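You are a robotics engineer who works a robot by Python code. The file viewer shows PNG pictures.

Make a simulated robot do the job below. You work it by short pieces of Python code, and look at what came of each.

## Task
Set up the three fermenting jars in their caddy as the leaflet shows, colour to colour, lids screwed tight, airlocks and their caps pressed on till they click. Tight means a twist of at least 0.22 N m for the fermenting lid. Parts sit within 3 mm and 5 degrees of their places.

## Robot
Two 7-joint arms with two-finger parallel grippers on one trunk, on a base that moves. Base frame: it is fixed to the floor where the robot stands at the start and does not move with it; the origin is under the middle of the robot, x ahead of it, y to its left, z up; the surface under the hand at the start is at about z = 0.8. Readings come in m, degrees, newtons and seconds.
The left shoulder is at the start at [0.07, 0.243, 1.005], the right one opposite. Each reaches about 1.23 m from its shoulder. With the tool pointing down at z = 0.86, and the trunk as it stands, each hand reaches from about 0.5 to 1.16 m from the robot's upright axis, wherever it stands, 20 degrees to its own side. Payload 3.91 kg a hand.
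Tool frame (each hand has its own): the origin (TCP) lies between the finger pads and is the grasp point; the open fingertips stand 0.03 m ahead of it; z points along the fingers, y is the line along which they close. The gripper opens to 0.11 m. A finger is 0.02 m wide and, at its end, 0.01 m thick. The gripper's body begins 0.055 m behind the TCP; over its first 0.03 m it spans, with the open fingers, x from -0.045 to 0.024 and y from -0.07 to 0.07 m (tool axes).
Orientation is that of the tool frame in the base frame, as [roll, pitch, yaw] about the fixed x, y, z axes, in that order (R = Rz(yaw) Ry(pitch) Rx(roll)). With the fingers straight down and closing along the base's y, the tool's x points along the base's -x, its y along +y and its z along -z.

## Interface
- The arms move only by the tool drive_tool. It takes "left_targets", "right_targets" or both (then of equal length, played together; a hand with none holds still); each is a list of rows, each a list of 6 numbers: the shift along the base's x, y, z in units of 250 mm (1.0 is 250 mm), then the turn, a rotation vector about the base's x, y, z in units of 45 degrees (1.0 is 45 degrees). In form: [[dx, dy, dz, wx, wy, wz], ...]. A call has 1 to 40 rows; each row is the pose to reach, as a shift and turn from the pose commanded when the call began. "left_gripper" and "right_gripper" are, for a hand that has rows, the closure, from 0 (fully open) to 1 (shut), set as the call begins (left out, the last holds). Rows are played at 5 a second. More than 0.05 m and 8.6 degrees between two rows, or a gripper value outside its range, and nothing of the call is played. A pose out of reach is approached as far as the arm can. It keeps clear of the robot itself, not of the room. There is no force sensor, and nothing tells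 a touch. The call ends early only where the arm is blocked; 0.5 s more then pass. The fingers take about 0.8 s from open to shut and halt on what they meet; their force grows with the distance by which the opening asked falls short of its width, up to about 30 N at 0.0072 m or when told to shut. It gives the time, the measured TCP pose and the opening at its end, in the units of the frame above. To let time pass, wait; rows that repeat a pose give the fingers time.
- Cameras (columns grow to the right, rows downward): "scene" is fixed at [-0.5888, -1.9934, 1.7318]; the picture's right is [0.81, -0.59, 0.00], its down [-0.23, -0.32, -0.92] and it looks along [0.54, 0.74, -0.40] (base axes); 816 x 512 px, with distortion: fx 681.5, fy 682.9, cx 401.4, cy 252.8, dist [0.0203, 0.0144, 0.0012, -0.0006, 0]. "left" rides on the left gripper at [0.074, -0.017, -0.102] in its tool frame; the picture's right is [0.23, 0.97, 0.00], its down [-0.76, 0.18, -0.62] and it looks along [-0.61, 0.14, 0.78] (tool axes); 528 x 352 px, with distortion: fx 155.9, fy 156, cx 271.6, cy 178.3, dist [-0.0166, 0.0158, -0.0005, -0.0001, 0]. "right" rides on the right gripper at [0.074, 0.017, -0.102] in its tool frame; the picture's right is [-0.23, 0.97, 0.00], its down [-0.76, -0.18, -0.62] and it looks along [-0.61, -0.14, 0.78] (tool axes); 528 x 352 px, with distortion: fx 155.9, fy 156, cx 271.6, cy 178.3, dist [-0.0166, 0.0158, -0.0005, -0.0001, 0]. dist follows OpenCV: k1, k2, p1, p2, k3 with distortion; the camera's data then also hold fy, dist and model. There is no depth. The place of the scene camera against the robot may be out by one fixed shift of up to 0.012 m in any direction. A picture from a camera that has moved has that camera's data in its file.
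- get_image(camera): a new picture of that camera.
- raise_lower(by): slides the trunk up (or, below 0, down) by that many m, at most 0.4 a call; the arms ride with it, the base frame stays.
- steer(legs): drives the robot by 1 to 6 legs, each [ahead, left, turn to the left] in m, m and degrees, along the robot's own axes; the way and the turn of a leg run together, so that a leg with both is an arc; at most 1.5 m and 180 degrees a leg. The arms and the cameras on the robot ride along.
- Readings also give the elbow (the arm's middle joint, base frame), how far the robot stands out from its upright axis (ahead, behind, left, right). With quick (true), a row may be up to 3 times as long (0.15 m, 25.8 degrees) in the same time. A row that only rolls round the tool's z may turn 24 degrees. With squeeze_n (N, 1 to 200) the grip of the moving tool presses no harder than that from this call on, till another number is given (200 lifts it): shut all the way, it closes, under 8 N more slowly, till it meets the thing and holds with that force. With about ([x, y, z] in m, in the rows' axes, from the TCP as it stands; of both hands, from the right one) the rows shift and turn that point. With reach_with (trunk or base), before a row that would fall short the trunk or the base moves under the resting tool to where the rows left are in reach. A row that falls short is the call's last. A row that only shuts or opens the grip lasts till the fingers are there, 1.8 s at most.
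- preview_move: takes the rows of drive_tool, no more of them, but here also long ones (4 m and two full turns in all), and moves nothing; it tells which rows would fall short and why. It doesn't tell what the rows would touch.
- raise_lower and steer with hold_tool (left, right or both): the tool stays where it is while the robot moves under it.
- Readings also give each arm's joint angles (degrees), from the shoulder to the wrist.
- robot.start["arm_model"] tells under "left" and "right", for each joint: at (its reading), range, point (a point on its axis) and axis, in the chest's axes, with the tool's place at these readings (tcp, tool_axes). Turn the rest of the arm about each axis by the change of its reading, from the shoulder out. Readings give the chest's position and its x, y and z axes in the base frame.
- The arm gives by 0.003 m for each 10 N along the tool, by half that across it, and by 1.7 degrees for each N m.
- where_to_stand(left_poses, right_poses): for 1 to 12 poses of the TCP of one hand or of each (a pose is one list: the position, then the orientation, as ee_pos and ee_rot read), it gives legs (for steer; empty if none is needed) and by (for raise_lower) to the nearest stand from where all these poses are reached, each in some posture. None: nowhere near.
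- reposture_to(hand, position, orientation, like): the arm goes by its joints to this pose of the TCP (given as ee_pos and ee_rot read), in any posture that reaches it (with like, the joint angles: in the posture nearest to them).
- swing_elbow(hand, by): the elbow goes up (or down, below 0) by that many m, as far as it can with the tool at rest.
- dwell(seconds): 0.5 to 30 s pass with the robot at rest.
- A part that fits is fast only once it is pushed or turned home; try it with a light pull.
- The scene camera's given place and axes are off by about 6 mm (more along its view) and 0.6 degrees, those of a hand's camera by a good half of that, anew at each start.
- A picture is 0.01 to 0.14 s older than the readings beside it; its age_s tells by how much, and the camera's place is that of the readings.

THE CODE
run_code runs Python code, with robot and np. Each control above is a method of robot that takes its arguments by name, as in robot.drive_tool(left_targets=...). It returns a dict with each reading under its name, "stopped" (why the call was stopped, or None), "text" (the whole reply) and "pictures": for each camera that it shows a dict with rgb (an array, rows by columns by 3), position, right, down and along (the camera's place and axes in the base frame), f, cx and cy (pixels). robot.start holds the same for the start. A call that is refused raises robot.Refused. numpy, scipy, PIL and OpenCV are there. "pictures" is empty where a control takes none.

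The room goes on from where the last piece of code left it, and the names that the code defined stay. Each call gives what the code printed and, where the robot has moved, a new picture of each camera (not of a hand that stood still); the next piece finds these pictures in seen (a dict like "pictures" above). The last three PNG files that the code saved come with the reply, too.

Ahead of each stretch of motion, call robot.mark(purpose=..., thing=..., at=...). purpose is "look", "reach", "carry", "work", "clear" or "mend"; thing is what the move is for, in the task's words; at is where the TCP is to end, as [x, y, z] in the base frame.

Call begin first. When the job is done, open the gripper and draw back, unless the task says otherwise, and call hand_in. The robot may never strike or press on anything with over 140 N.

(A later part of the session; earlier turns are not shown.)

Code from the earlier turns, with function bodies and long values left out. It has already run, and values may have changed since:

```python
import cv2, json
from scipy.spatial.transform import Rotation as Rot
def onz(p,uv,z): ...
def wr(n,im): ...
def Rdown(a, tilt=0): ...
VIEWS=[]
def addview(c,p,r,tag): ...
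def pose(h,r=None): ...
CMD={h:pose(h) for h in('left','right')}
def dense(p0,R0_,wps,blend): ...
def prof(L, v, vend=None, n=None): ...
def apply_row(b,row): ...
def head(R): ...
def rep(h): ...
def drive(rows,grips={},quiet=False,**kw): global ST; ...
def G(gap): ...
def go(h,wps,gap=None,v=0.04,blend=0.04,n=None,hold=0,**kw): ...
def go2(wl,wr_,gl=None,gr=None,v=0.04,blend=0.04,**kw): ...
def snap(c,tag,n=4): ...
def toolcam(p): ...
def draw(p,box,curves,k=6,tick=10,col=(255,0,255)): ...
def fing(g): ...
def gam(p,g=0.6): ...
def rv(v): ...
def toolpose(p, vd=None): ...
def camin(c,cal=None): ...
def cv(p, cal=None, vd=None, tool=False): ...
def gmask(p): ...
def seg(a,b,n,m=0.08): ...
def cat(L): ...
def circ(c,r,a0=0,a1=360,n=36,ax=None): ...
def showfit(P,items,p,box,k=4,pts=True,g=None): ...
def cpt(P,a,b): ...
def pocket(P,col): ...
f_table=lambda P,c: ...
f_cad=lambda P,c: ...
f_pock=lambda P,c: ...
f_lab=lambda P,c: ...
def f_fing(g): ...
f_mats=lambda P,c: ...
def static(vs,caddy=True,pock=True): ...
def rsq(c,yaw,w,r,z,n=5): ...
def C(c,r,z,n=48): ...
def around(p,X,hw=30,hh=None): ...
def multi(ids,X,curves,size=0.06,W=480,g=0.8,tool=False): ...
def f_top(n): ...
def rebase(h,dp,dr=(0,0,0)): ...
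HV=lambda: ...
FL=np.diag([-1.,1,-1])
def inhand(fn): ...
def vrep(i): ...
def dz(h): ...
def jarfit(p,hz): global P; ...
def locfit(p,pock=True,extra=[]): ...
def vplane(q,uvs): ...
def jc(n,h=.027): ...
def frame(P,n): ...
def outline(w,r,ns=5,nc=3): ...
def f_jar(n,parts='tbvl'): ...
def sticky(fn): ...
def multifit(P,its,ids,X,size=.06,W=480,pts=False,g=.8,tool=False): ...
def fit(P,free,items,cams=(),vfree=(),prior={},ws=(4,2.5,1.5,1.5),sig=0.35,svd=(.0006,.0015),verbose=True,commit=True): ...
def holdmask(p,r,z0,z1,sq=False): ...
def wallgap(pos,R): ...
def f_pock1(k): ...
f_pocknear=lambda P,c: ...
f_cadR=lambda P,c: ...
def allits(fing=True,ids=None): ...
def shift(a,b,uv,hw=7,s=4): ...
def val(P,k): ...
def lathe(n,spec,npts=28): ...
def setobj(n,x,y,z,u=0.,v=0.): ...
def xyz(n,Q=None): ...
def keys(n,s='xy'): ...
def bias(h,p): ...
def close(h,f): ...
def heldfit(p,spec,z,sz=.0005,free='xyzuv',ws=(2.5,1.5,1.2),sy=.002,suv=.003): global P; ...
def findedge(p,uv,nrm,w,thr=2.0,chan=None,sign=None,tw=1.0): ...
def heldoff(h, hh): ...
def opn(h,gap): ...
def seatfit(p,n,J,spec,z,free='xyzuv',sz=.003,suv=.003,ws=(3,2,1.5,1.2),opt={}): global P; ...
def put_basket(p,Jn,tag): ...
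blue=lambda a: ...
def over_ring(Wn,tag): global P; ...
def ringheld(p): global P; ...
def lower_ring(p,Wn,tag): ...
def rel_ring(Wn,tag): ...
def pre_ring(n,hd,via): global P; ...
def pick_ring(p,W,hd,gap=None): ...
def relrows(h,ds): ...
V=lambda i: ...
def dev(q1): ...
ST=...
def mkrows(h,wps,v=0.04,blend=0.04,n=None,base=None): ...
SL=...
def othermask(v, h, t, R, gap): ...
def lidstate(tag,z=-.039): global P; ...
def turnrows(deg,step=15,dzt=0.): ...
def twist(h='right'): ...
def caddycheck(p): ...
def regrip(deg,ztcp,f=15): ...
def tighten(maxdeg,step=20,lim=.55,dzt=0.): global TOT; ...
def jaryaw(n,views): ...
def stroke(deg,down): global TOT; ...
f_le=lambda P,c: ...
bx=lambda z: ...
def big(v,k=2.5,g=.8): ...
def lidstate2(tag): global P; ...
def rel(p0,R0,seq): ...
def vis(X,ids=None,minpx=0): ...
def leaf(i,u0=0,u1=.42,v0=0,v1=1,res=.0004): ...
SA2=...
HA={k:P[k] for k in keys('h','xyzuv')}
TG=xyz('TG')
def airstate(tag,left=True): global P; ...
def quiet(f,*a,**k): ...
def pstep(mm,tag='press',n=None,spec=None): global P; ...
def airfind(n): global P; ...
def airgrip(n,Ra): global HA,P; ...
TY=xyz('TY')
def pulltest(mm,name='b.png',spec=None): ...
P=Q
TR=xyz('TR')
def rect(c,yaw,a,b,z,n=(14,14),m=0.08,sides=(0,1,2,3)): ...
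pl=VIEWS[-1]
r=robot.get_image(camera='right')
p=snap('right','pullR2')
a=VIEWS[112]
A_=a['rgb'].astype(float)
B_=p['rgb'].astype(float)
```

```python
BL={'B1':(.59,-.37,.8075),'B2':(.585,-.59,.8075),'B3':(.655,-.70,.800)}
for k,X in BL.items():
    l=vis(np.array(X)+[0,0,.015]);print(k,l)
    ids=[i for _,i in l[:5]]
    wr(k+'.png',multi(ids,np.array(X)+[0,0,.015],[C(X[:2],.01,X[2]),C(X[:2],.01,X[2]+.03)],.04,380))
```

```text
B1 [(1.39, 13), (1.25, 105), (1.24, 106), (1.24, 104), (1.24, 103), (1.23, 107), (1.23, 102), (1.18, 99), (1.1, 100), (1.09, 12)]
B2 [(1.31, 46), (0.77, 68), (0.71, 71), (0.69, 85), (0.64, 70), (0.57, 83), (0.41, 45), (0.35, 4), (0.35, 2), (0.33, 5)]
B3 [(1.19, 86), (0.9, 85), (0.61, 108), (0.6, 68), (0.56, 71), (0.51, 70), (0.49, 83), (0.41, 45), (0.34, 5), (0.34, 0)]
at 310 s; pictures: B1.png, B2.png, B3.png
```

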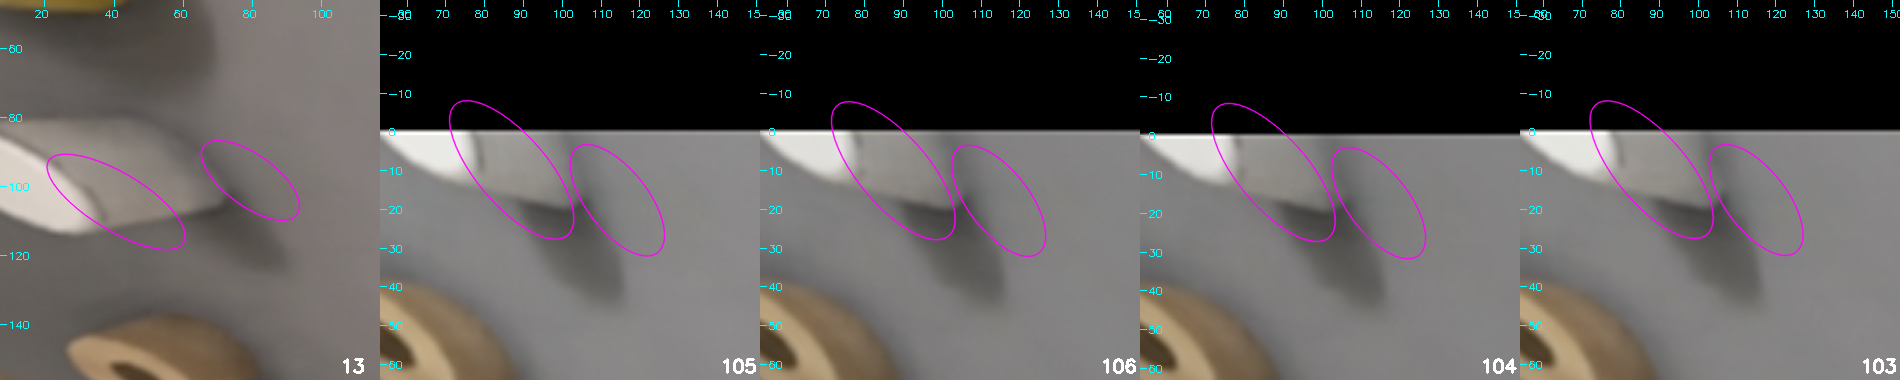

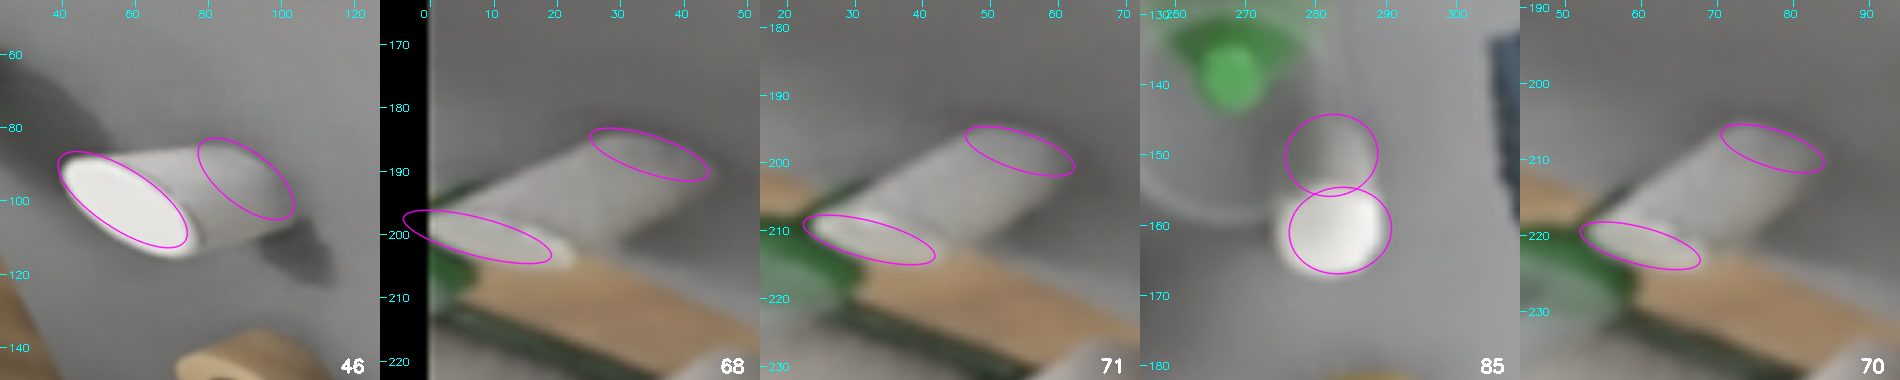

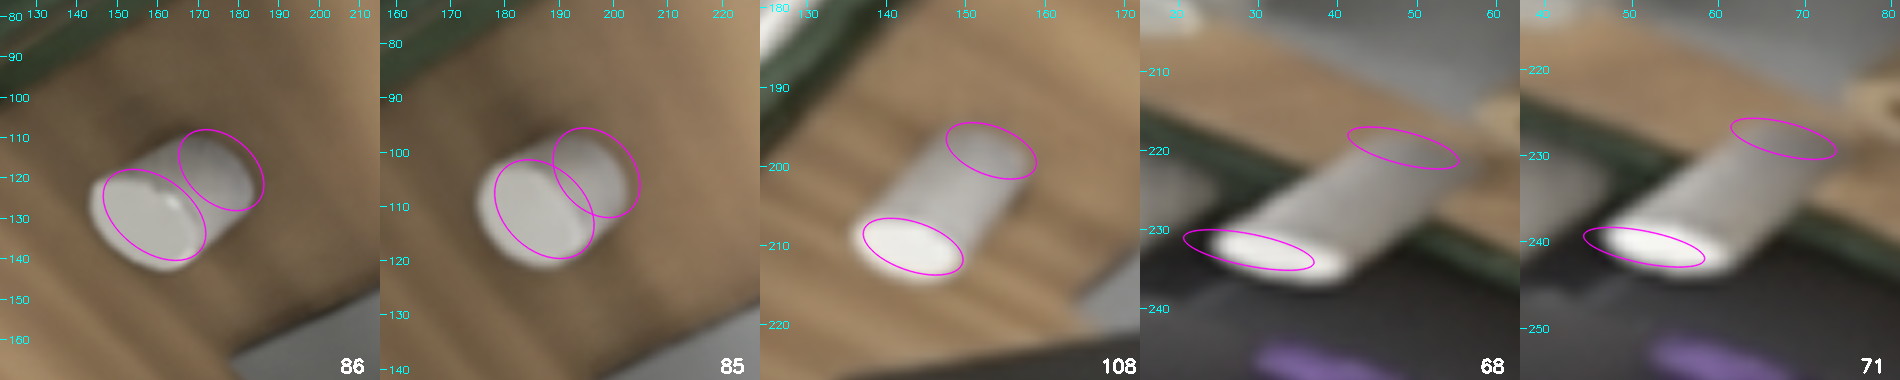

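```python
P.update(br=.0102,bh=.030)
SB=[('s','br',.004,'br','bh',6),('c','br','bh','far'),('c','br',0.,'near')]
setobj('B1',*onz(V(87),(140,141),.8375)[:2],.8075);setobj('B2',.586,-.5895,.8075);setobj('B3',.658,-.698,.800);print(xyz('B1'))
VB={'B1':[87,89,81,98,88],'B2':[46,71,85,83],'B3':[86,85,108,71]}
itb={k:[(VIEWS[i],lathe(k,SB,24),{}) for i in VB[k]] for k in VB}
P=fit(P,sum([keys(k,'xy') for k in VB],[])+['br','bh'],sum(itb.values(),[]),ws=(3,2,1.5,1.2))
wr('a.png',np.vstack([multifit(P,itb[k],VB[k][:4],xyz(k)+[0,0,.015],.035,360) for k in VB]))
CP={'KG':(.455,-.34),'KY':(.61,-.51),'KR':(.50,-.585)}
VK={'KG':[81,87,89,83],'KY':[98,85,87,89],'KR':[85,86,83,45]}
P.update(kr=.0195,kh=.009)
for k,(i,uv) in {'KG':(87,(176,70)),'KY':(98,(410,88)),'KR':(86,(359,153))}.items(): setobj(k,*onz(V(i),uv,.816)[:2],.8075)
SK=[('c','kr','kh','far'),('c','kr',0.,'near'),('c','kr','kh',(-50,50))]
itk={k:[(VIEWS[i],lathe(k,SK,24),{}) for i in VK[k]] for k in VK}
P=fit(P,sum([keys(k,'xy') for k in VK],[])+['kr','kh'],sum(itk.values(),[]),ws=(3,2,1.5,1.2))
wr('b.png',np.vstack([multifit(P,itk[k],VK[k][:4],xyz(k)+[0,0,.005],.035,360) for k in VK]))
```

```text
[ 0.589  -0.3816  0.8075]
n 436 med|r| 0.28 inl 0.76 B1x=590.1(0.3) B1y=-383.4(0.2) B2x=587.1(0.1) B2y=-590.3(0.2) B3x=659.2(0.2) B3y=-700.3(0.1) br=10.0(0.1) bh=29.2(0.2)
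n 390 med|r| 0.23 inl 0.84 KGx=460.3(0.1) KGy=-345.7(0.1) KYx=612.9(0.1) KYy=-511.9(0.1) KRx=501.8(0.1) KRy=-580.4(0.2) kr=20.0(0.1) kh=11.1(0.1)
at 310 s; pictures: a.png, b.png
```

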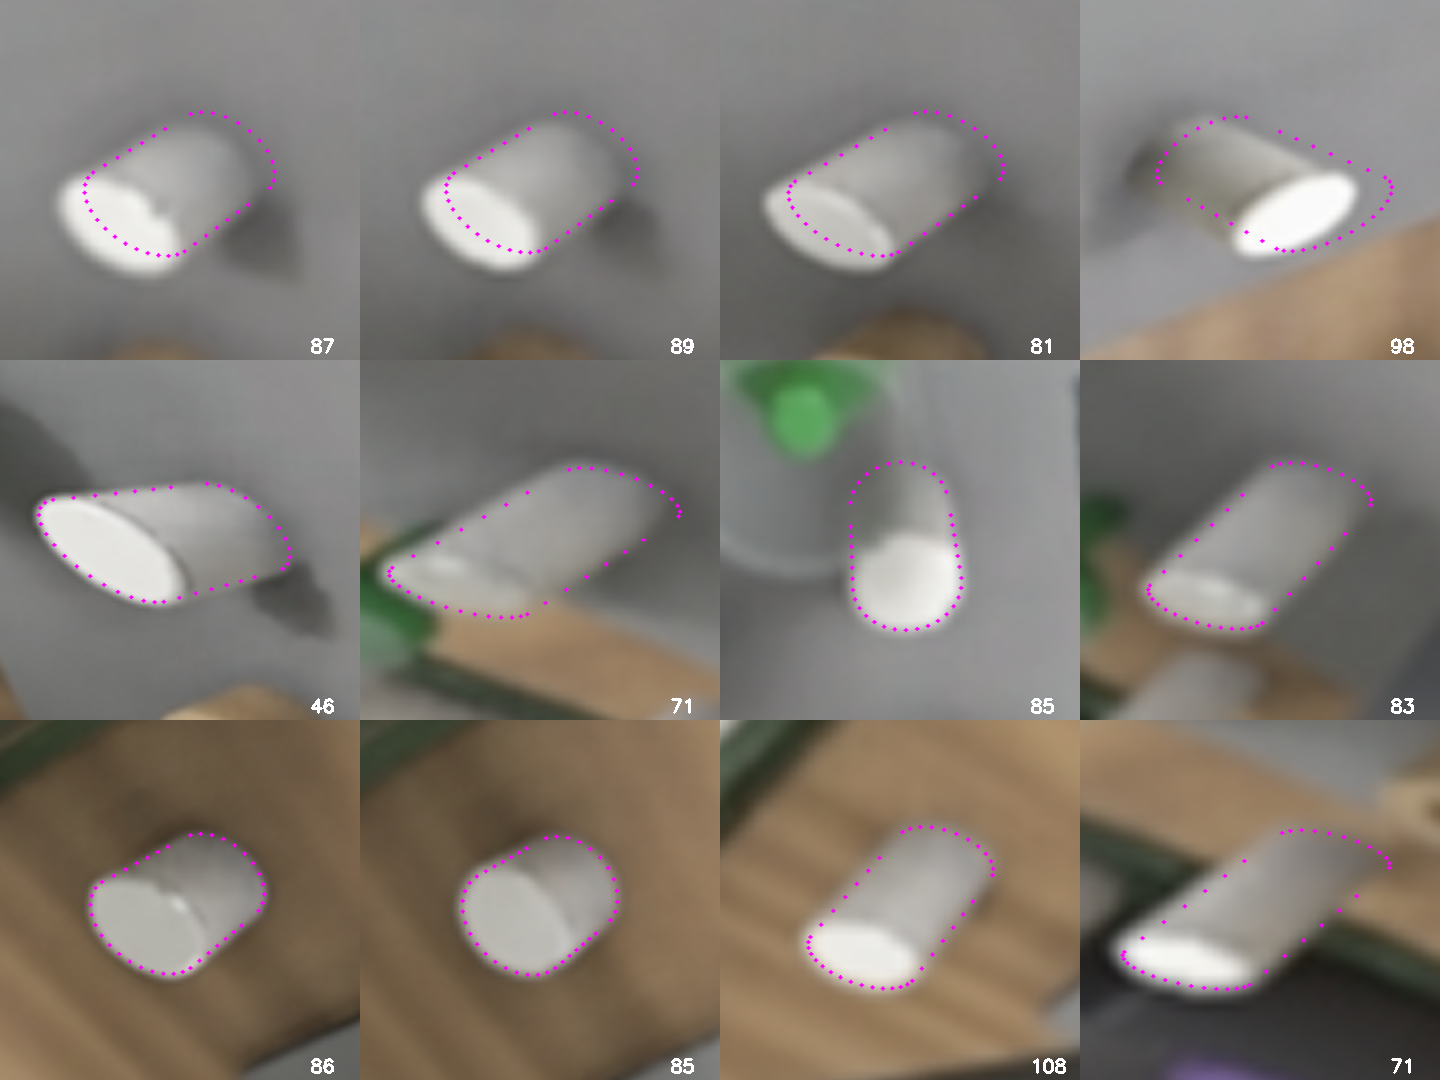

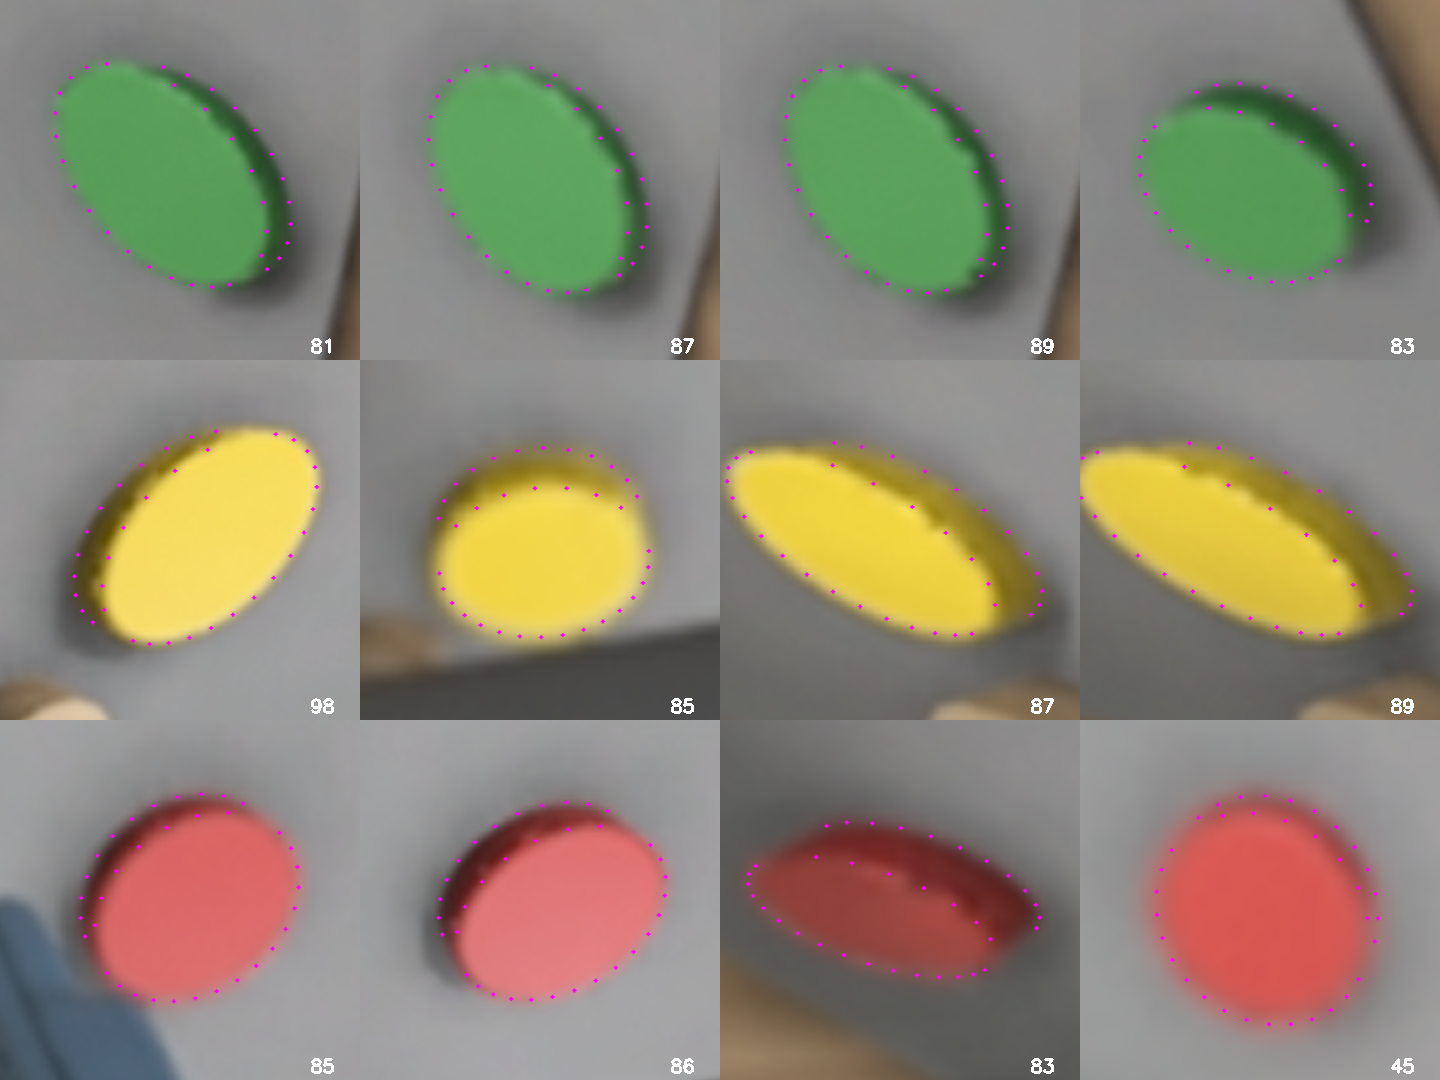

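```python
setobj('B1',.593,-.387,.8075)
P=fit(P,keys('B1','xy'),itb['B1'],ws=(3,2,1.5,1.2))
robot.mark(purpose='clear',thing='red airlock',at=[float(x) for x in CMD['right'][0]+[0,0,.06]])
go('right',[(CMD['right'][0]+[0,0,-.0036],None)],n=1)
opn('right',.046)
B=xyz('B1');Rb=Rdown(70)
robot.mark(purpose='reach',thing='float',at=[float(x) for x in B+[0,0,.0525]])
go('right',[(CMD['right'][0]+[0,0,.085],None),(B+[.003,.04,.15],Rb),(B+[0,0,.078],Rb)],v=.045,blend=.035)
SB2=[('s','br',.004,'br','bh',6),('c','br','bh','all'),('c','br',0.,'near')]
def bellfind(n):
    global P
    p=snap('right','pre_'+n);t,R=locfit(p,False);it=[(p,lathe(n,SB2,30),{})];A0=xyz(n)
    P=fit(P,keys(n,'xy'),it,ws=(2,1.5,1.2,1.2));print(A0,xyz(n),'bias',bias('right',p))
    wr('a.png',multifit(P,it,[p['id']],xyz(n)+[0,0,.02],.04,600));return p
p=bellfind('B1')
```

```text
n 197 med|r| 0.20 inl 0.88 B1x=595.8(0.1) B1y=-387.5(0.1)
right t 310.6 p [ 0.6161 -0.1598  0.961 ] hd 69.80 zax [ 0.0015 -0.0061] gap 0.0324 | meas-cmd mm [0.6 0.5 0. ] deg [-0.35 -0.08 -0.2 ] | q [ 84.   3. -83.  87.  83. -96.  13.] el [ 0.51 -0.65  1.11] 
right t 314.8 p [ 0.5954 -0.3869  0.8852] hd 69.80 zax [ 0.0015 -0.0061] gap 0.0463 | meas-cmd mm [-0.4  0.6 -0.3] deg [-0.35 -0.08 -0.2 ] | q [ 78.  27. -85. 107.  79. -93.  10.] el [ 0.46 -0.87  1.06] 
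n 66 med|r| 0.08 inl 0.91 
115 pre_B1 fit-reading [ 0.5 -0.4  0.5] fit-campose [-0.1  0.6  0.4] tool [ 0.5959 -0.3873  0.8857] hd 69.84 tilt [ 0.12 -0.33]
n 57 med|r| 0.16 inl 0.84 B1x=595.1(0.1) B1y=-387.1(0.2)
[ 0.5958 -0.3875  0.8075] [ 0.5951 -0.3871  0.8075] bias [0.0001 0.0002 0.0002]
at 315 s; pictures: scene, right, a.png
```

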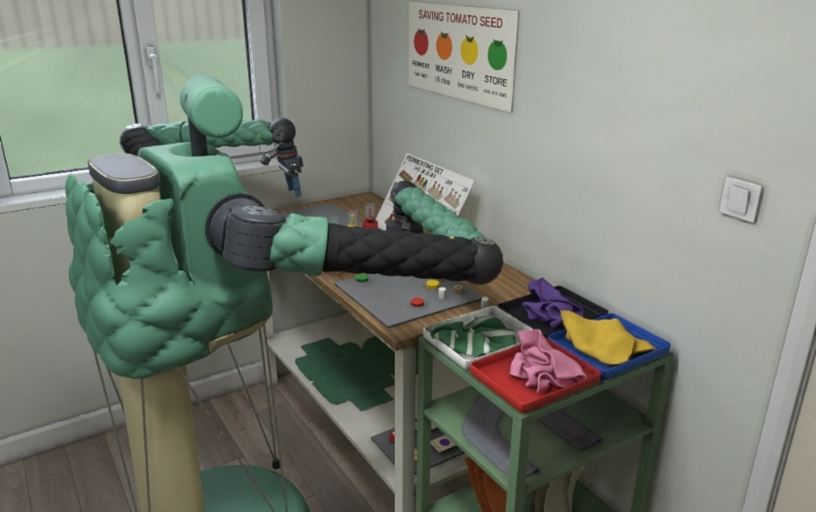

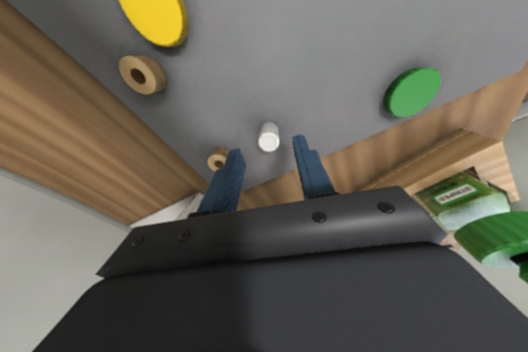

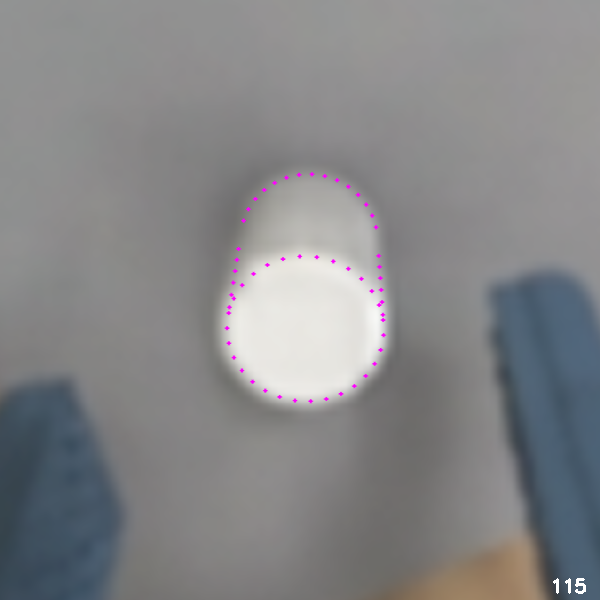

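```python
SBH=[('c','br','bh',(-50,50)),('c','br','bh',(130,230)),('c','br',0.,(-55,55))]
def bellgrip(n,Rb):
    global P,HA
    B=xyz(n);tg=B+[0,0,.0515]-bias('right',p)*[.7,.7,.7]
    go('right',[(tg,Rb)],gap=.036,v=.02)
    close('right',15)
    q=snap('right','grip_'+n);holdmask(q,.011,-.053,-.02);t,R=locfit(q,False)
    it=heldfit(q,SBH,B[2]-t[2],sz=.0005,sy=.0005,suv=.001)
    print(t+R@(FL@xyz('h')),B);HA={k:P[k] for k in keys('h','xyzuv')};return q,it
def bellstate(tag):
    global P
    p=snap('right',tag);holdmask(p,.011,-.055,-.02);t,R=locfit(p,False)
    P.update(HA);it=[(p,inhand(lathe('h',SBH,50)),{'tool':True})]
    P=fit(P,keys('h','xyzuv'),it,ws=(2.5,1.5,1.2),prior={'hz':(HA['hz'],.002),'hx':(HA['hx'],.001),'hy':(0,.0005),'hu':(0,.004),'hv':(0,.001)})
    o=t+R@(FL@xyz('h'));print('base',o,'true-cmd mm',np.round((t-CMD['right'][0])*1e3,1),'dz %.1f'%dz('right'),'gap',ST['right_finger_gap'])
    return p,it,o
q,it=bellgrip('B1',Rb)
wr('a.png',multifit(P,it,[q['id']],FL@(xyz('h')+[0,0,.02]),.035,500,tool=True))
assert abs(ST['right_finger_gap']-.02)<.002 and abs(P['hx'])<.003
setobj('UR',.6155,-.1603,.9045);setobj('UY',.5312,-.1836,.9043);setobj('UG',.4463,-.2052,.9039)
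U=xyz('UR');Rp=Rdown(70)
tg=np.r_[U[:2],.989]-Rp@(FL@xyz('h'))
robot.mark(purpose='carry',thing='float',at=[float(x) for x in tg-[0,0,.03]])
go('right',[(CMD['right'][0]+[0,0,.09],None),(tg+[0,-.075,.018],Rp),(tg+[0,0,.012],Rp),(tg,Rp)],v=.04,blend=.04)
p,it,o=bellstate('pre_BR')
itl=[(p,lathe('UR',SA2,36),{})]
wr('b.png',np.hstack([multifit(P,it+itl,[p['id']],FL@(xyz('h')+[0,0,0]),.05,700,tool=True),multifit(P,[],[p['id']],FL@(xyz('h')+[0,0,0]),.05,700,tool=True)]))
```

```text
right t 315.8 p [ 0.5952 -0.3874  0.8587] hd 69.80 zax [ 0.0049 -0.0018] gap 0.0367 | meas-cmd mm [ 0.1 -0.1 -0.2] deg [-0.1  -0.28 -0.2 ] | q [ 76.  27. -86. 107.  77. -91.   9.] el [ 0.45 -0.88  1.05] 
right t 317.3 p [ 0.5944 -0.3871  0.8606] hd 69.90 zax [ 0.0021 -0.0045] gap 0.0202 | meas-cmd mm [-0.7  0.2  1.7] deg [-0.26 -0.12 -0.1 ] | q [ 76.  27. -86. 107.  77. -92.   9.] el [ 0.46 -0.87  1.05] 
n 45 med|r| 0.11 inl 0.93 
116 grip_B1 fit-reading [-0.3 -0.1 -1.1] fit-campose [0.2 1.  0.2] tool [ 0.5941 -0.3872  0.8595] hd 69.86 tilt [ 0.16 -0.26]
n 16 med|r| 0.28 inl 0.81 hx=0.1(0.3) hy=0.2(0.3) hz=-52.0(0.5) hu=-0.2(0.5)deg hv=0.1(0.5)deg
[ 0.5941 -0.3872  0.8075] [ 0.5951 -0.3871  0.8075]
right t 320.2 p [ 0.6156 -0.1627  1.0415] hd 69.90 zax [ 0.0004 -0.0039] gap 0.0202 | meas-cmd mm [-0.1 -2.2  0.5] deg [-0.22 -0.03 -0.1 ] | q [  88.    3.  -80.   87.   87. -100.   14.] el [ 0.51 -0.65  1.15] 
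n 95 med|r| 0.07 inl 0.99 
117 pre_BR fit-reading [-0.4  1.5 -0.1] fit-campose [-0.4  0.8  1.2] tool [ 0.6152 -0.1612  1.0414] hd 69.80 tilt [ 0.01 -0.25]
n 31 med|r| 0.09 inl 0.97 hx=-0.1(0.4) hy=0.0(0.3) hz=-52.4(1.0) hu=2.6(0.6)deg hv=-0.1(0.5)deg
base [ 0.6152 -0.1615  0.989 ] true-cmd mm [-0.5 -0.7  0.4] dz 0.5 gap 0.0202
at 320 s; pictures: scene, right, a.png, b.png
```

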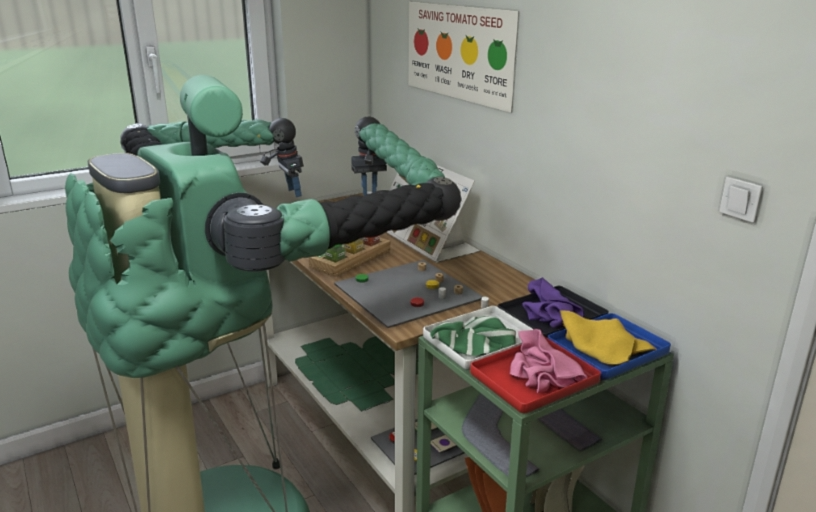

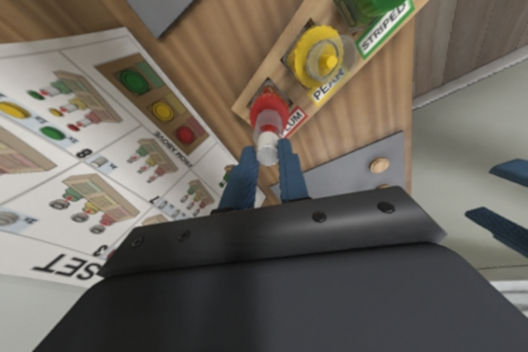

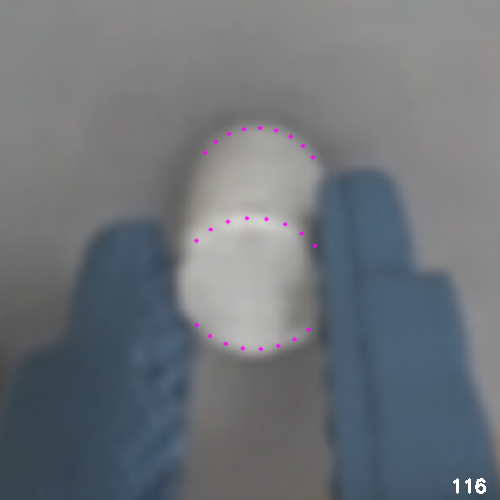

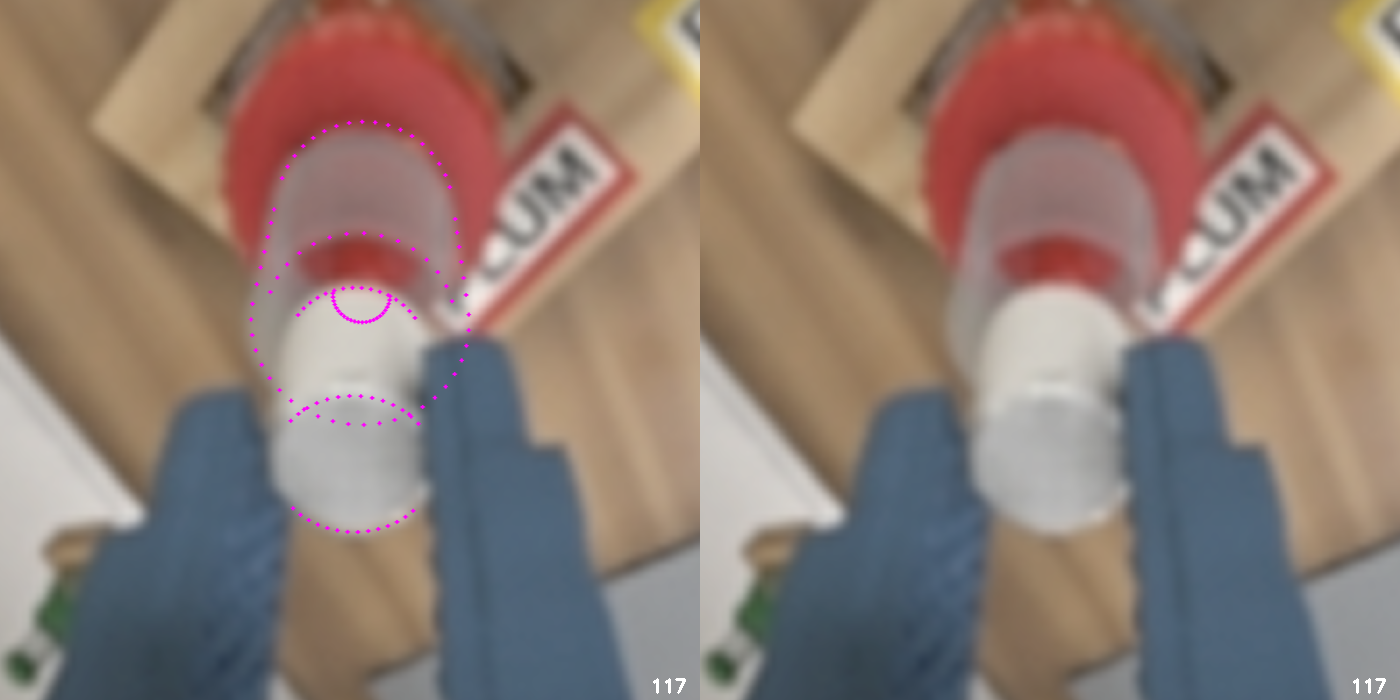

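```python
SA3=[('c','acr','ab1','near'),('s','acr',.028,'acr','ach',6),('c','aci','ach',(-70,70)),('c','acr','ach',[(75,105),(-105,-75)])]
Q=fit(P,keys('UR','xy'),[(p,lathe('UR',SA3,50),{})],ws=(2,1.5,1.2))
Q2=fit(P,keys('TR','xy'),[(p,lathe('TR',[('c','lr',0.,'near'),('c','lrt','lh',[(60,100),(-100,-60)])],50),{})],ws=(2,1.5,1.2))
a=VIEWS[116]['rgb'][120:180,240:295];b=p['rgb'][120:180,240:295]
wr('a.png',cv2.resize(np.hstack([a,b,((a.astype(int)+b)//2).astype(np.uint8)]),None,fx=10,fy=10,interpolation=cv2.INTER_CUBIC))
```

```text
n 58 med|r| 0.32 inl 0.88 URx=616.3(0.2) URy=-160.0(0.2)
n 37 med|r| 0.29 inl 0.68 TRx=615.8(0.3) TRy=-159.5(0.2)
at 320 s; pictures: a.png
```

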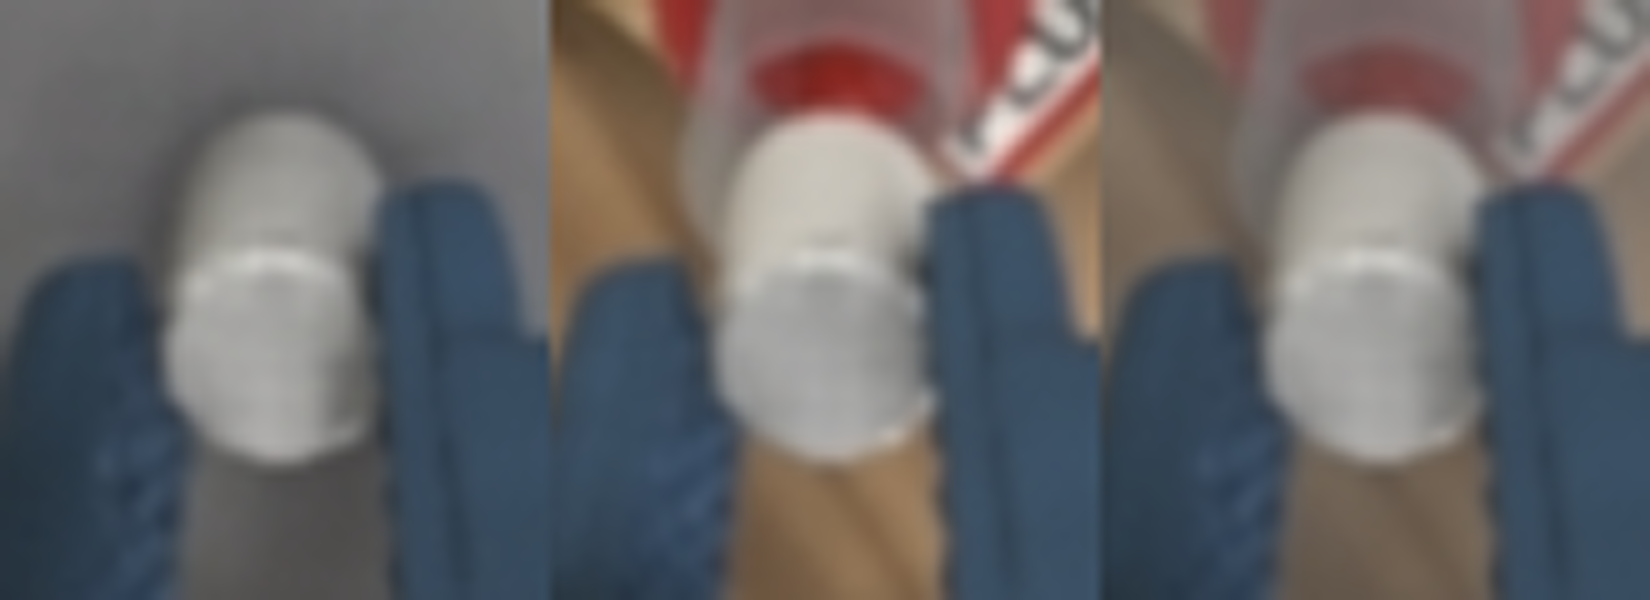

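```python
P.update(URx=.6160,URy=-.1601)
def belldown(n,p,Rp,tag):
    t,R=toolpose(p);U=xyz(n);o=t+R@(FL@np.array([HA['hx'],HA['hy'],HA['hz']]));d=U[:2]-o[:2];print('shift',d*1e3)
    c=CMD['right'][0];zt=U[2]+P['ach']+.0017+.030-t[2]
    go('right',[(c+np.r_[d,-.008],Rp),(c+np.r_[d,zt],Rp)],v=.01,blend=.003)
    q,it,o=bellstate(tag);t,R=toolpose(q);print('tcp',t,'axis',U)
    wr('b.png',multifit(P,it+[(q,lathe(n,SA3,36),{})],[q['id']],FL@(xyz('h')+[0,0,0]),.05,700,tool=True));return q
q=belldown('UR',p,Rp,'in_BR')
```

```text
shift [0.9757 1.1267]
right t 321.8 p [ 0.6171 -0.1597  1.0073] hd 69.90 zax [ 0.0004 -0.0039] gap 0.0202 | meas-cmd mm [ 0.4 -0.3 -1.5] deg [-0.22 -0.03 -0.1 ] | q [ 86.   3. -81.  87.  85. -98.  13.] el [ 0.51 -0.65  1.14] 
n 85 med|r| 0.09 inl 0.98 
118 in_BR fit-reading [-0.3  0.2  1. ] fit-campose [-1.   0.1  0.7] tool [ 0.6168 -0.1595  1.0083] hd 69.79 tilt [ 0.02 -0.3 ]
n 32 med|r| 0.14 inl 0.97 hx=0.1(0.4) hy=-0.0(0.3) hz=-52.4(1.0) hu=2.5(0.6)deg hv=-0.1(0.5)deg
base [ 0.6169 -0.1598  0.9559] true-cmd mm [ 0.2 -0.1 -0.5] dz -1.5 gap 0.0202
tcp [ 0.6168 -0.1595  1.0083] axis [ 0.616  -0.1601  0.9045]
at 322 s; pictures: scene, right, b.png
```

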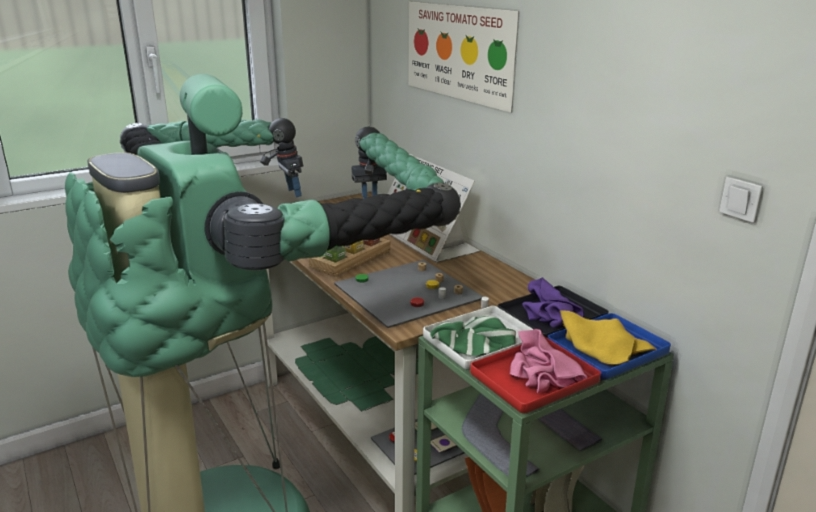

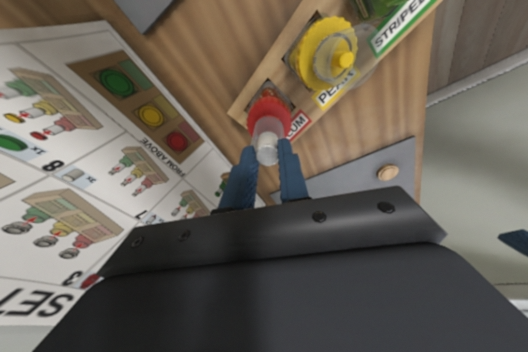

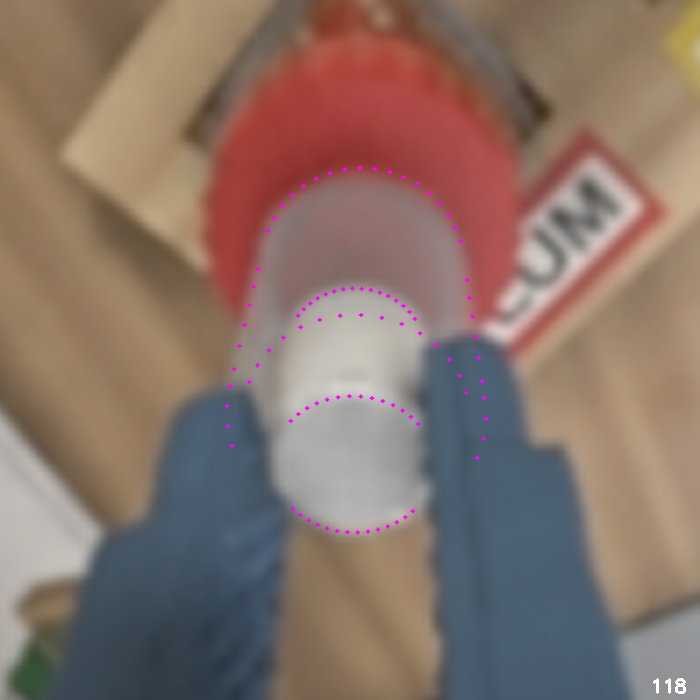

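```python
robot.mark(purpose='clear',thing='float',at=[float(x) for x in CMD['right'][0]])
opn('right',.040)
def bellseat(n,b,tag):
    global P
    q=snap('right',tag);locfit(q,False);U=xyz(n)
    itu=[(q,lathe(n,[('c','acr','ab1','near'),('s','acr',.028,'acr',.06,6),('c','acr','ach',(130,230))],40),{})]
    setobj(b,U[0],U[1],U[2]+.0335)
    itb_=[(q,lathe(b,[('c','br','bh','all'),('s','br',.002,'br',.02,4),('c','br',0.,'near')],36),{})]
    Q=fit(P,keys(n,'xy'),itu,ws=(2,1.5,1.2))
    Q=fit(Q,keys(b,'xyuv'),itb_,ws=(3,2,1.5,1.2),prior={b+'u':(0,.005),b+'v':(0,.005)})
    wr('a.png',np.hstack([multifit(Q,itu+itb_,[q['id']],U+[0,0,.05],.04,700),multifit(Q,[],[q['id']],U+[0,0,.05],.04,700)]));return q,Q
q,Q=bellseat('UR','FR','rel_BR')
```

```text
n 88 med|r| 0.07 inl 0.98 
119 rel_BR fit-reading [-0.6  0.1  1. ] fit-campose [0.3 0.5 0.1] tool [ 0.617  -0.1593  1.0087] hd 69.80 tilt [ 0.03 -0.33]
n 40 med|r| 0.42 inl 0.70 URx=616.4(0.2) URy=-159.9(0.2)
n 62 med|r| 0.07 inl 0.92 FRx=616.8(0.2) FRy=-160.0(0.2) FRu=-0.4(0.6)deg FRv=0.1(0.6)deg
at 322 s; pictures: scene, right, a.png
```

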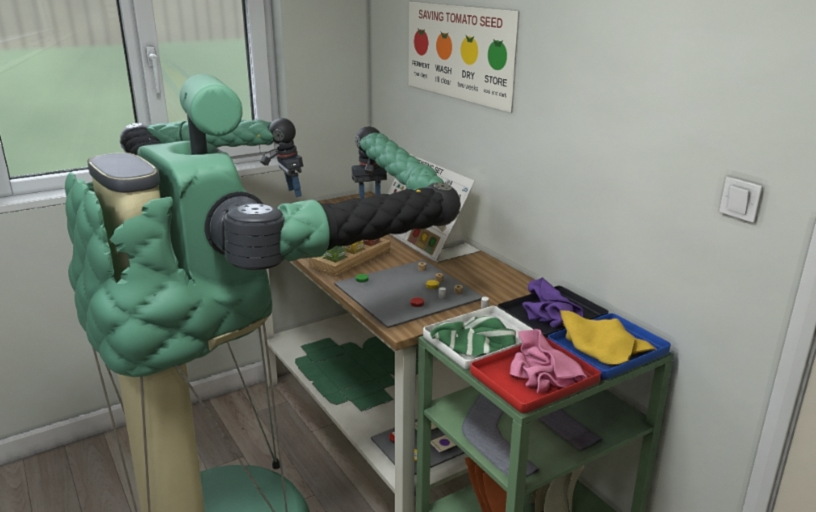

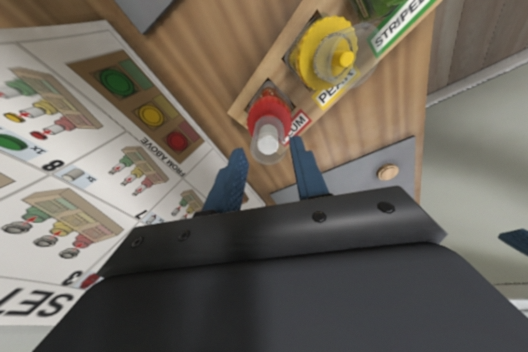

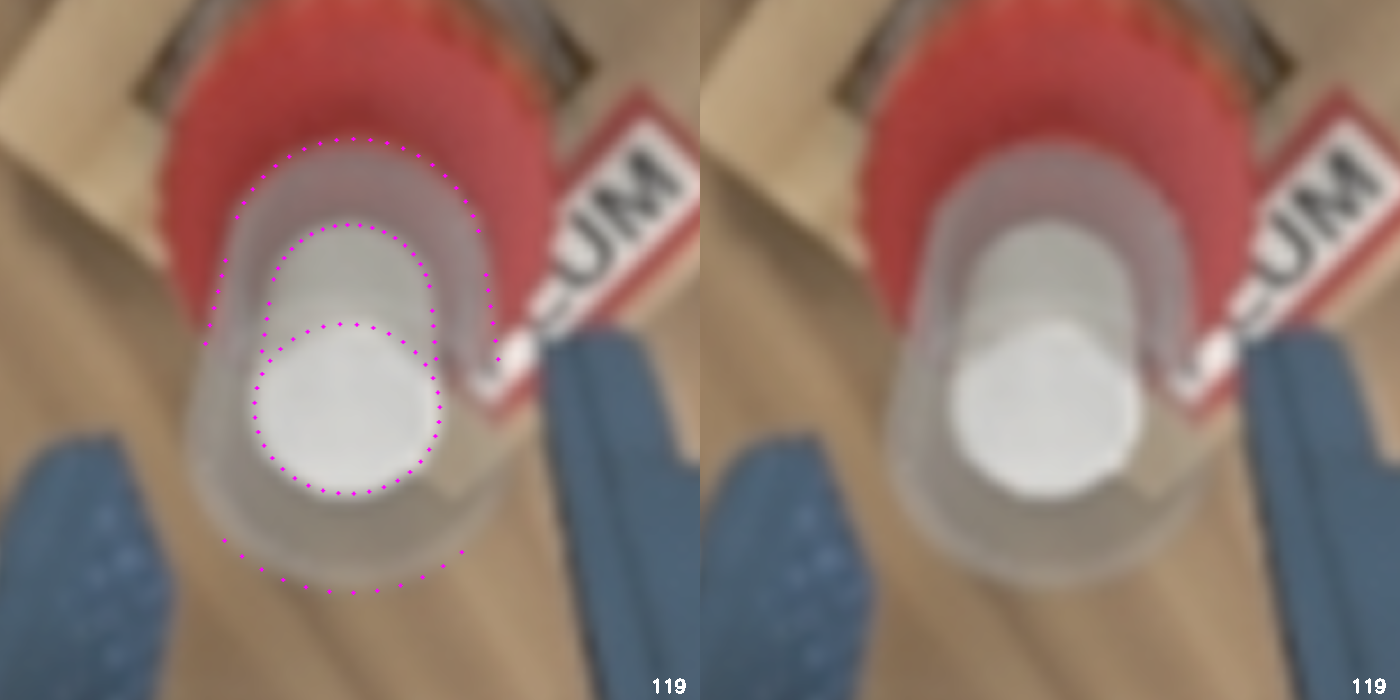

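```python
P.update(URx=.6163,URy=-.1600)
B=xyz('B2');Rb=Rdown(70)
robot.mark(purpose='reach',thing='float',at=[float(x) for x in B+[0,0,.0515]])
go('right',[(CMD['right'][0]+[0,-.003,.035],None),(CMD['right'][0]+[0,-.08,.03],None),(B+[.003,.045,.14],Rb),(B+[0,0,.078],Rb)],v=.045,blend=.03)
p=bellfind('B2')
```

```text
right t 325.7 p [ 0.5867 -0.5901  0.8859] hd 69.90 zax [-0.0002 -0.0055] gap 0.0403 | meas-cmd mm [-0.4  0.2  0.4] deg [-0.32  0.01 -0.1 ] | q [ 75.  48. -82. 116.  79. -92.  -3.] el [ 0.35 -1.04  1.07] 
n 60 med|r| 0.11 inl 1.00 
120 pre_B2 fit-reading [-0.  -0.7 -0.8] fit-campose [1.6 0.6 0.3] tool [ 0.5867 -0.5908  0.8851] hd 69.85 tilt [-0.02 -0.32]
n 53 med|r| 0.17 inl 0.87 B2x=586.9(0.1) B2y=-590.7(0.2)
[ 0.5871 -0.5903  0.8075] [ 0.5869 -0.5907  0.8075] bias [-0.0004 -0.0004 -0.0004]
at 326 s; pictures: scene, right, a.png
```

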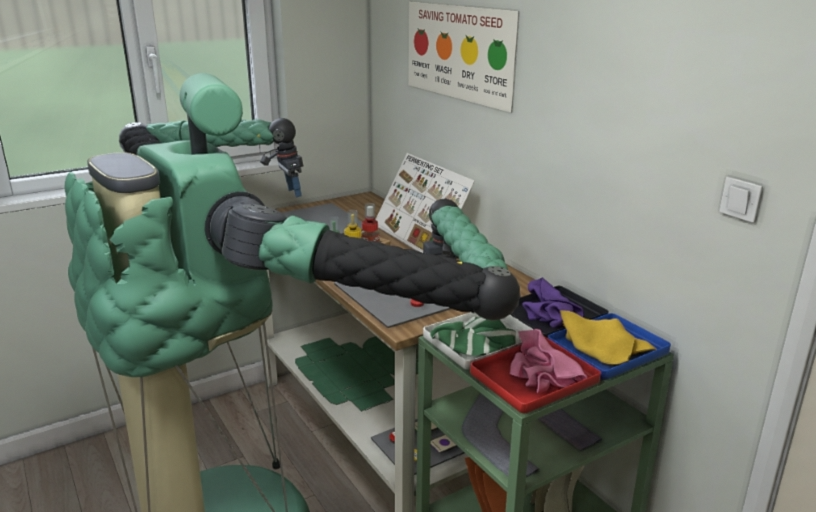

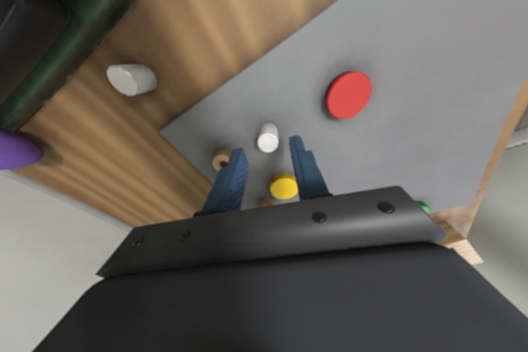

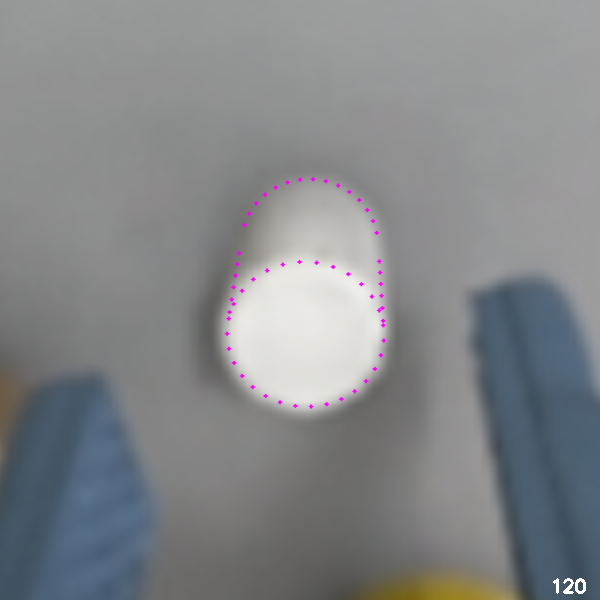

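```python
SA4=[('c','acr','ab1','near'),('s','acr',.028,'acr','ach',6),('c','acr','ach','far'),('c','atr','ath','far'),('s','atr',.03,'atr','ath',5)]
itu=[(VIEWS[i],lathe('UY',SA4,36),{}) for i in(110,112,117,119,113)]
P=fit(P,keys('UY','xyzuv'),itu,ws=(2,1.5,1.2),prior={'UYu':(0,.001),'UYv':(0,.001)})
itg=[(VIEWS[i],lathe('UG',SA4,36),{}) for i in(100,102,107,101,113)]
P=fit(P,keys('UG','xyzuv'),itg,ws=(2,1.5,1.2),prior={'UGu':(0,.001),'UGv':(0,.001)})
def axis_at(n,h=.06): o,R=frame(P,n);return o+R[:,2]*h
print(axis_at('UY'),axis_at('UG'))
wr('c.png',np.hstack([multifit(P,itu,[112,119],xyz('UY')+[0,0,.04],.04,450),multifit(P,itg,[100,113],xyz('UG')+[0,0,.04],.04,450)]))
for n in('UY','UG'):
    a=axis_at(n);setobj(n,a[0],a[1],.9043 if n=='UY' else .9039)
def bellcarry(n,Rp,tag):
    global p,it
    U=xyz(n);tg=np.r_[U[:2],.989]-Rp@(FL@xyz('h'))
    robot.mark(purpose='carry',thing='float',at=[float(x) for x in tg-[0,0,.032]])
    c=CMD['right'][0];dd=c[:2]-tg[:2];dd/=np.linalg.norm(dd)
    go('right',[(c+[0,0,.09],None),(tg+np.r_[dd*.075,.018],Rp),(tg+[0,0,.012],Rp),(tg,Rp)],v=.045,blend=.04)
    p,it,o=bellstate(tag);itl=[(p,lathe(n,SA3,50),{})]
    Q=fit(P,keys(n,'xy'),itl,ws=(2,1.5,1.2))
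    wr('b.png',multifit(Q,it+itl,[p['id']],FL@(xyz('h')+[0,0,0]),.05,700,tool=True));return Q
q,it=bellgrip('B2',Rb)
wr('a.png',multifit(P,it,[q['id']],FL@(xyz('h')+[0,0,.02]),.035,500,tool=True))
assert abs(ST['right_finger_gap']-.02)<.002 and abs(P['hx'])<.003
Rp=Rdown(70);Q=bellcarry('UY',Rp,'pre_BY')
```

```text
n 372 med|r| 0.48 inl 0.60 UYx=531.5(0.2) UYy=-183.1(0.1) UYz=903.3(0.2) UYu=0.1(0.2)deg UYv=-0.4(0.2)deg
n 379 med|r| 0.27 inl 0.80 UGx=446.5(0.1) UGy=-204.9(0.1) UGz=902.8(0.1) UGu=0.1(0.1)deg UGv=-0.0(0.1)deg
[ 0.5316 -0.1835  0.9633] [ 0.4466 -0.2049  0.9628]
right t 326.6 p [ 0.5855 -0.5906  0.8603] hd 69.80 zax [0.0045 0.0021] gap 0.0364 | meas-cmd mm [-1.7 -0.2  1. ] deg [ 0.12 -0.26 -0.2 ] | q [ 73.  48. -82. 115.  77. -90.  -3.] el [ 0.35 -1.04  1.06] 
right t 327.5 p [ 0.5858 -0.5902  0.8608] hd 69.70 zax [ 0.001  -0.0022] gap 0.0205 | meas-cmd mm [-1.4  0.2  1.5] deg [-0.13 -0.06 -0.3 ] | q [ 73.  48. -82. 115.  77. -90.  -3.] el [ 0.35 -1.03  1.06] 
n 53 med|r| 0.10 inl 0.98 
121 grip_B2 fit-reading [ 1.6 -0.4 -0.6] fit-campose [-0.1  0.5 -1.1] tool [ 0.5874 -0.5906  0.8602] hd 69.85 tilt [ 0.08 -0.17]
n 17 med|r| 0.13 inl 0.88 hx=0.1(0.4) hy=0.0(0.4) hz=-52.7(0.5) hu=-0.3(0.5)deg hv=0.1(0.5)deg
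[ 0.5875 -0.5906  0.8075] [ 0.5869 -0.5907  0.8075]
right t 330.9 p [ 0.5296 -0.1833  1.0403] hd 69.70 zax [ 0.0004 -0.0039] gap 0.0202 | meas-cmd mm [-2.   0.3 -1.4] deg [-0.22 -0.02 -0.3 ] | q [ 90.   6. -82.  99.  91. -98.  23.] el [ 0.51 -0.68  1.17] 
n 112 med|r| 0.11 inl 0.98 
122 pre_BY fit-reading [ 0.6 -0.3  1.2] fit-campose [-0.   0.6  1. ] tool [ 0.5302 -0.1836  1.0415] hd 69.86 tilt [ 0.04 -0.22]
n 31 med|r| 0.18 inl 0.97 hx=0.3(0.5) hy=-0.2(0.3) hz=-53.6(1.1) hu=2.3(0.7)deg hv=-0.1(0.5)deg
base [ 0.5305 -0.1836  0.9879] true-cmd mm [-1.5  0.  -0.2] dz -1.4 gap 0.0202
n 58 med|r| 0.44 inl 0.60 UYx=531.6(0.2) UYy=-183.6(0.2)
at 331 s; pictures: scene, right, c.png, a.png, b.png
```

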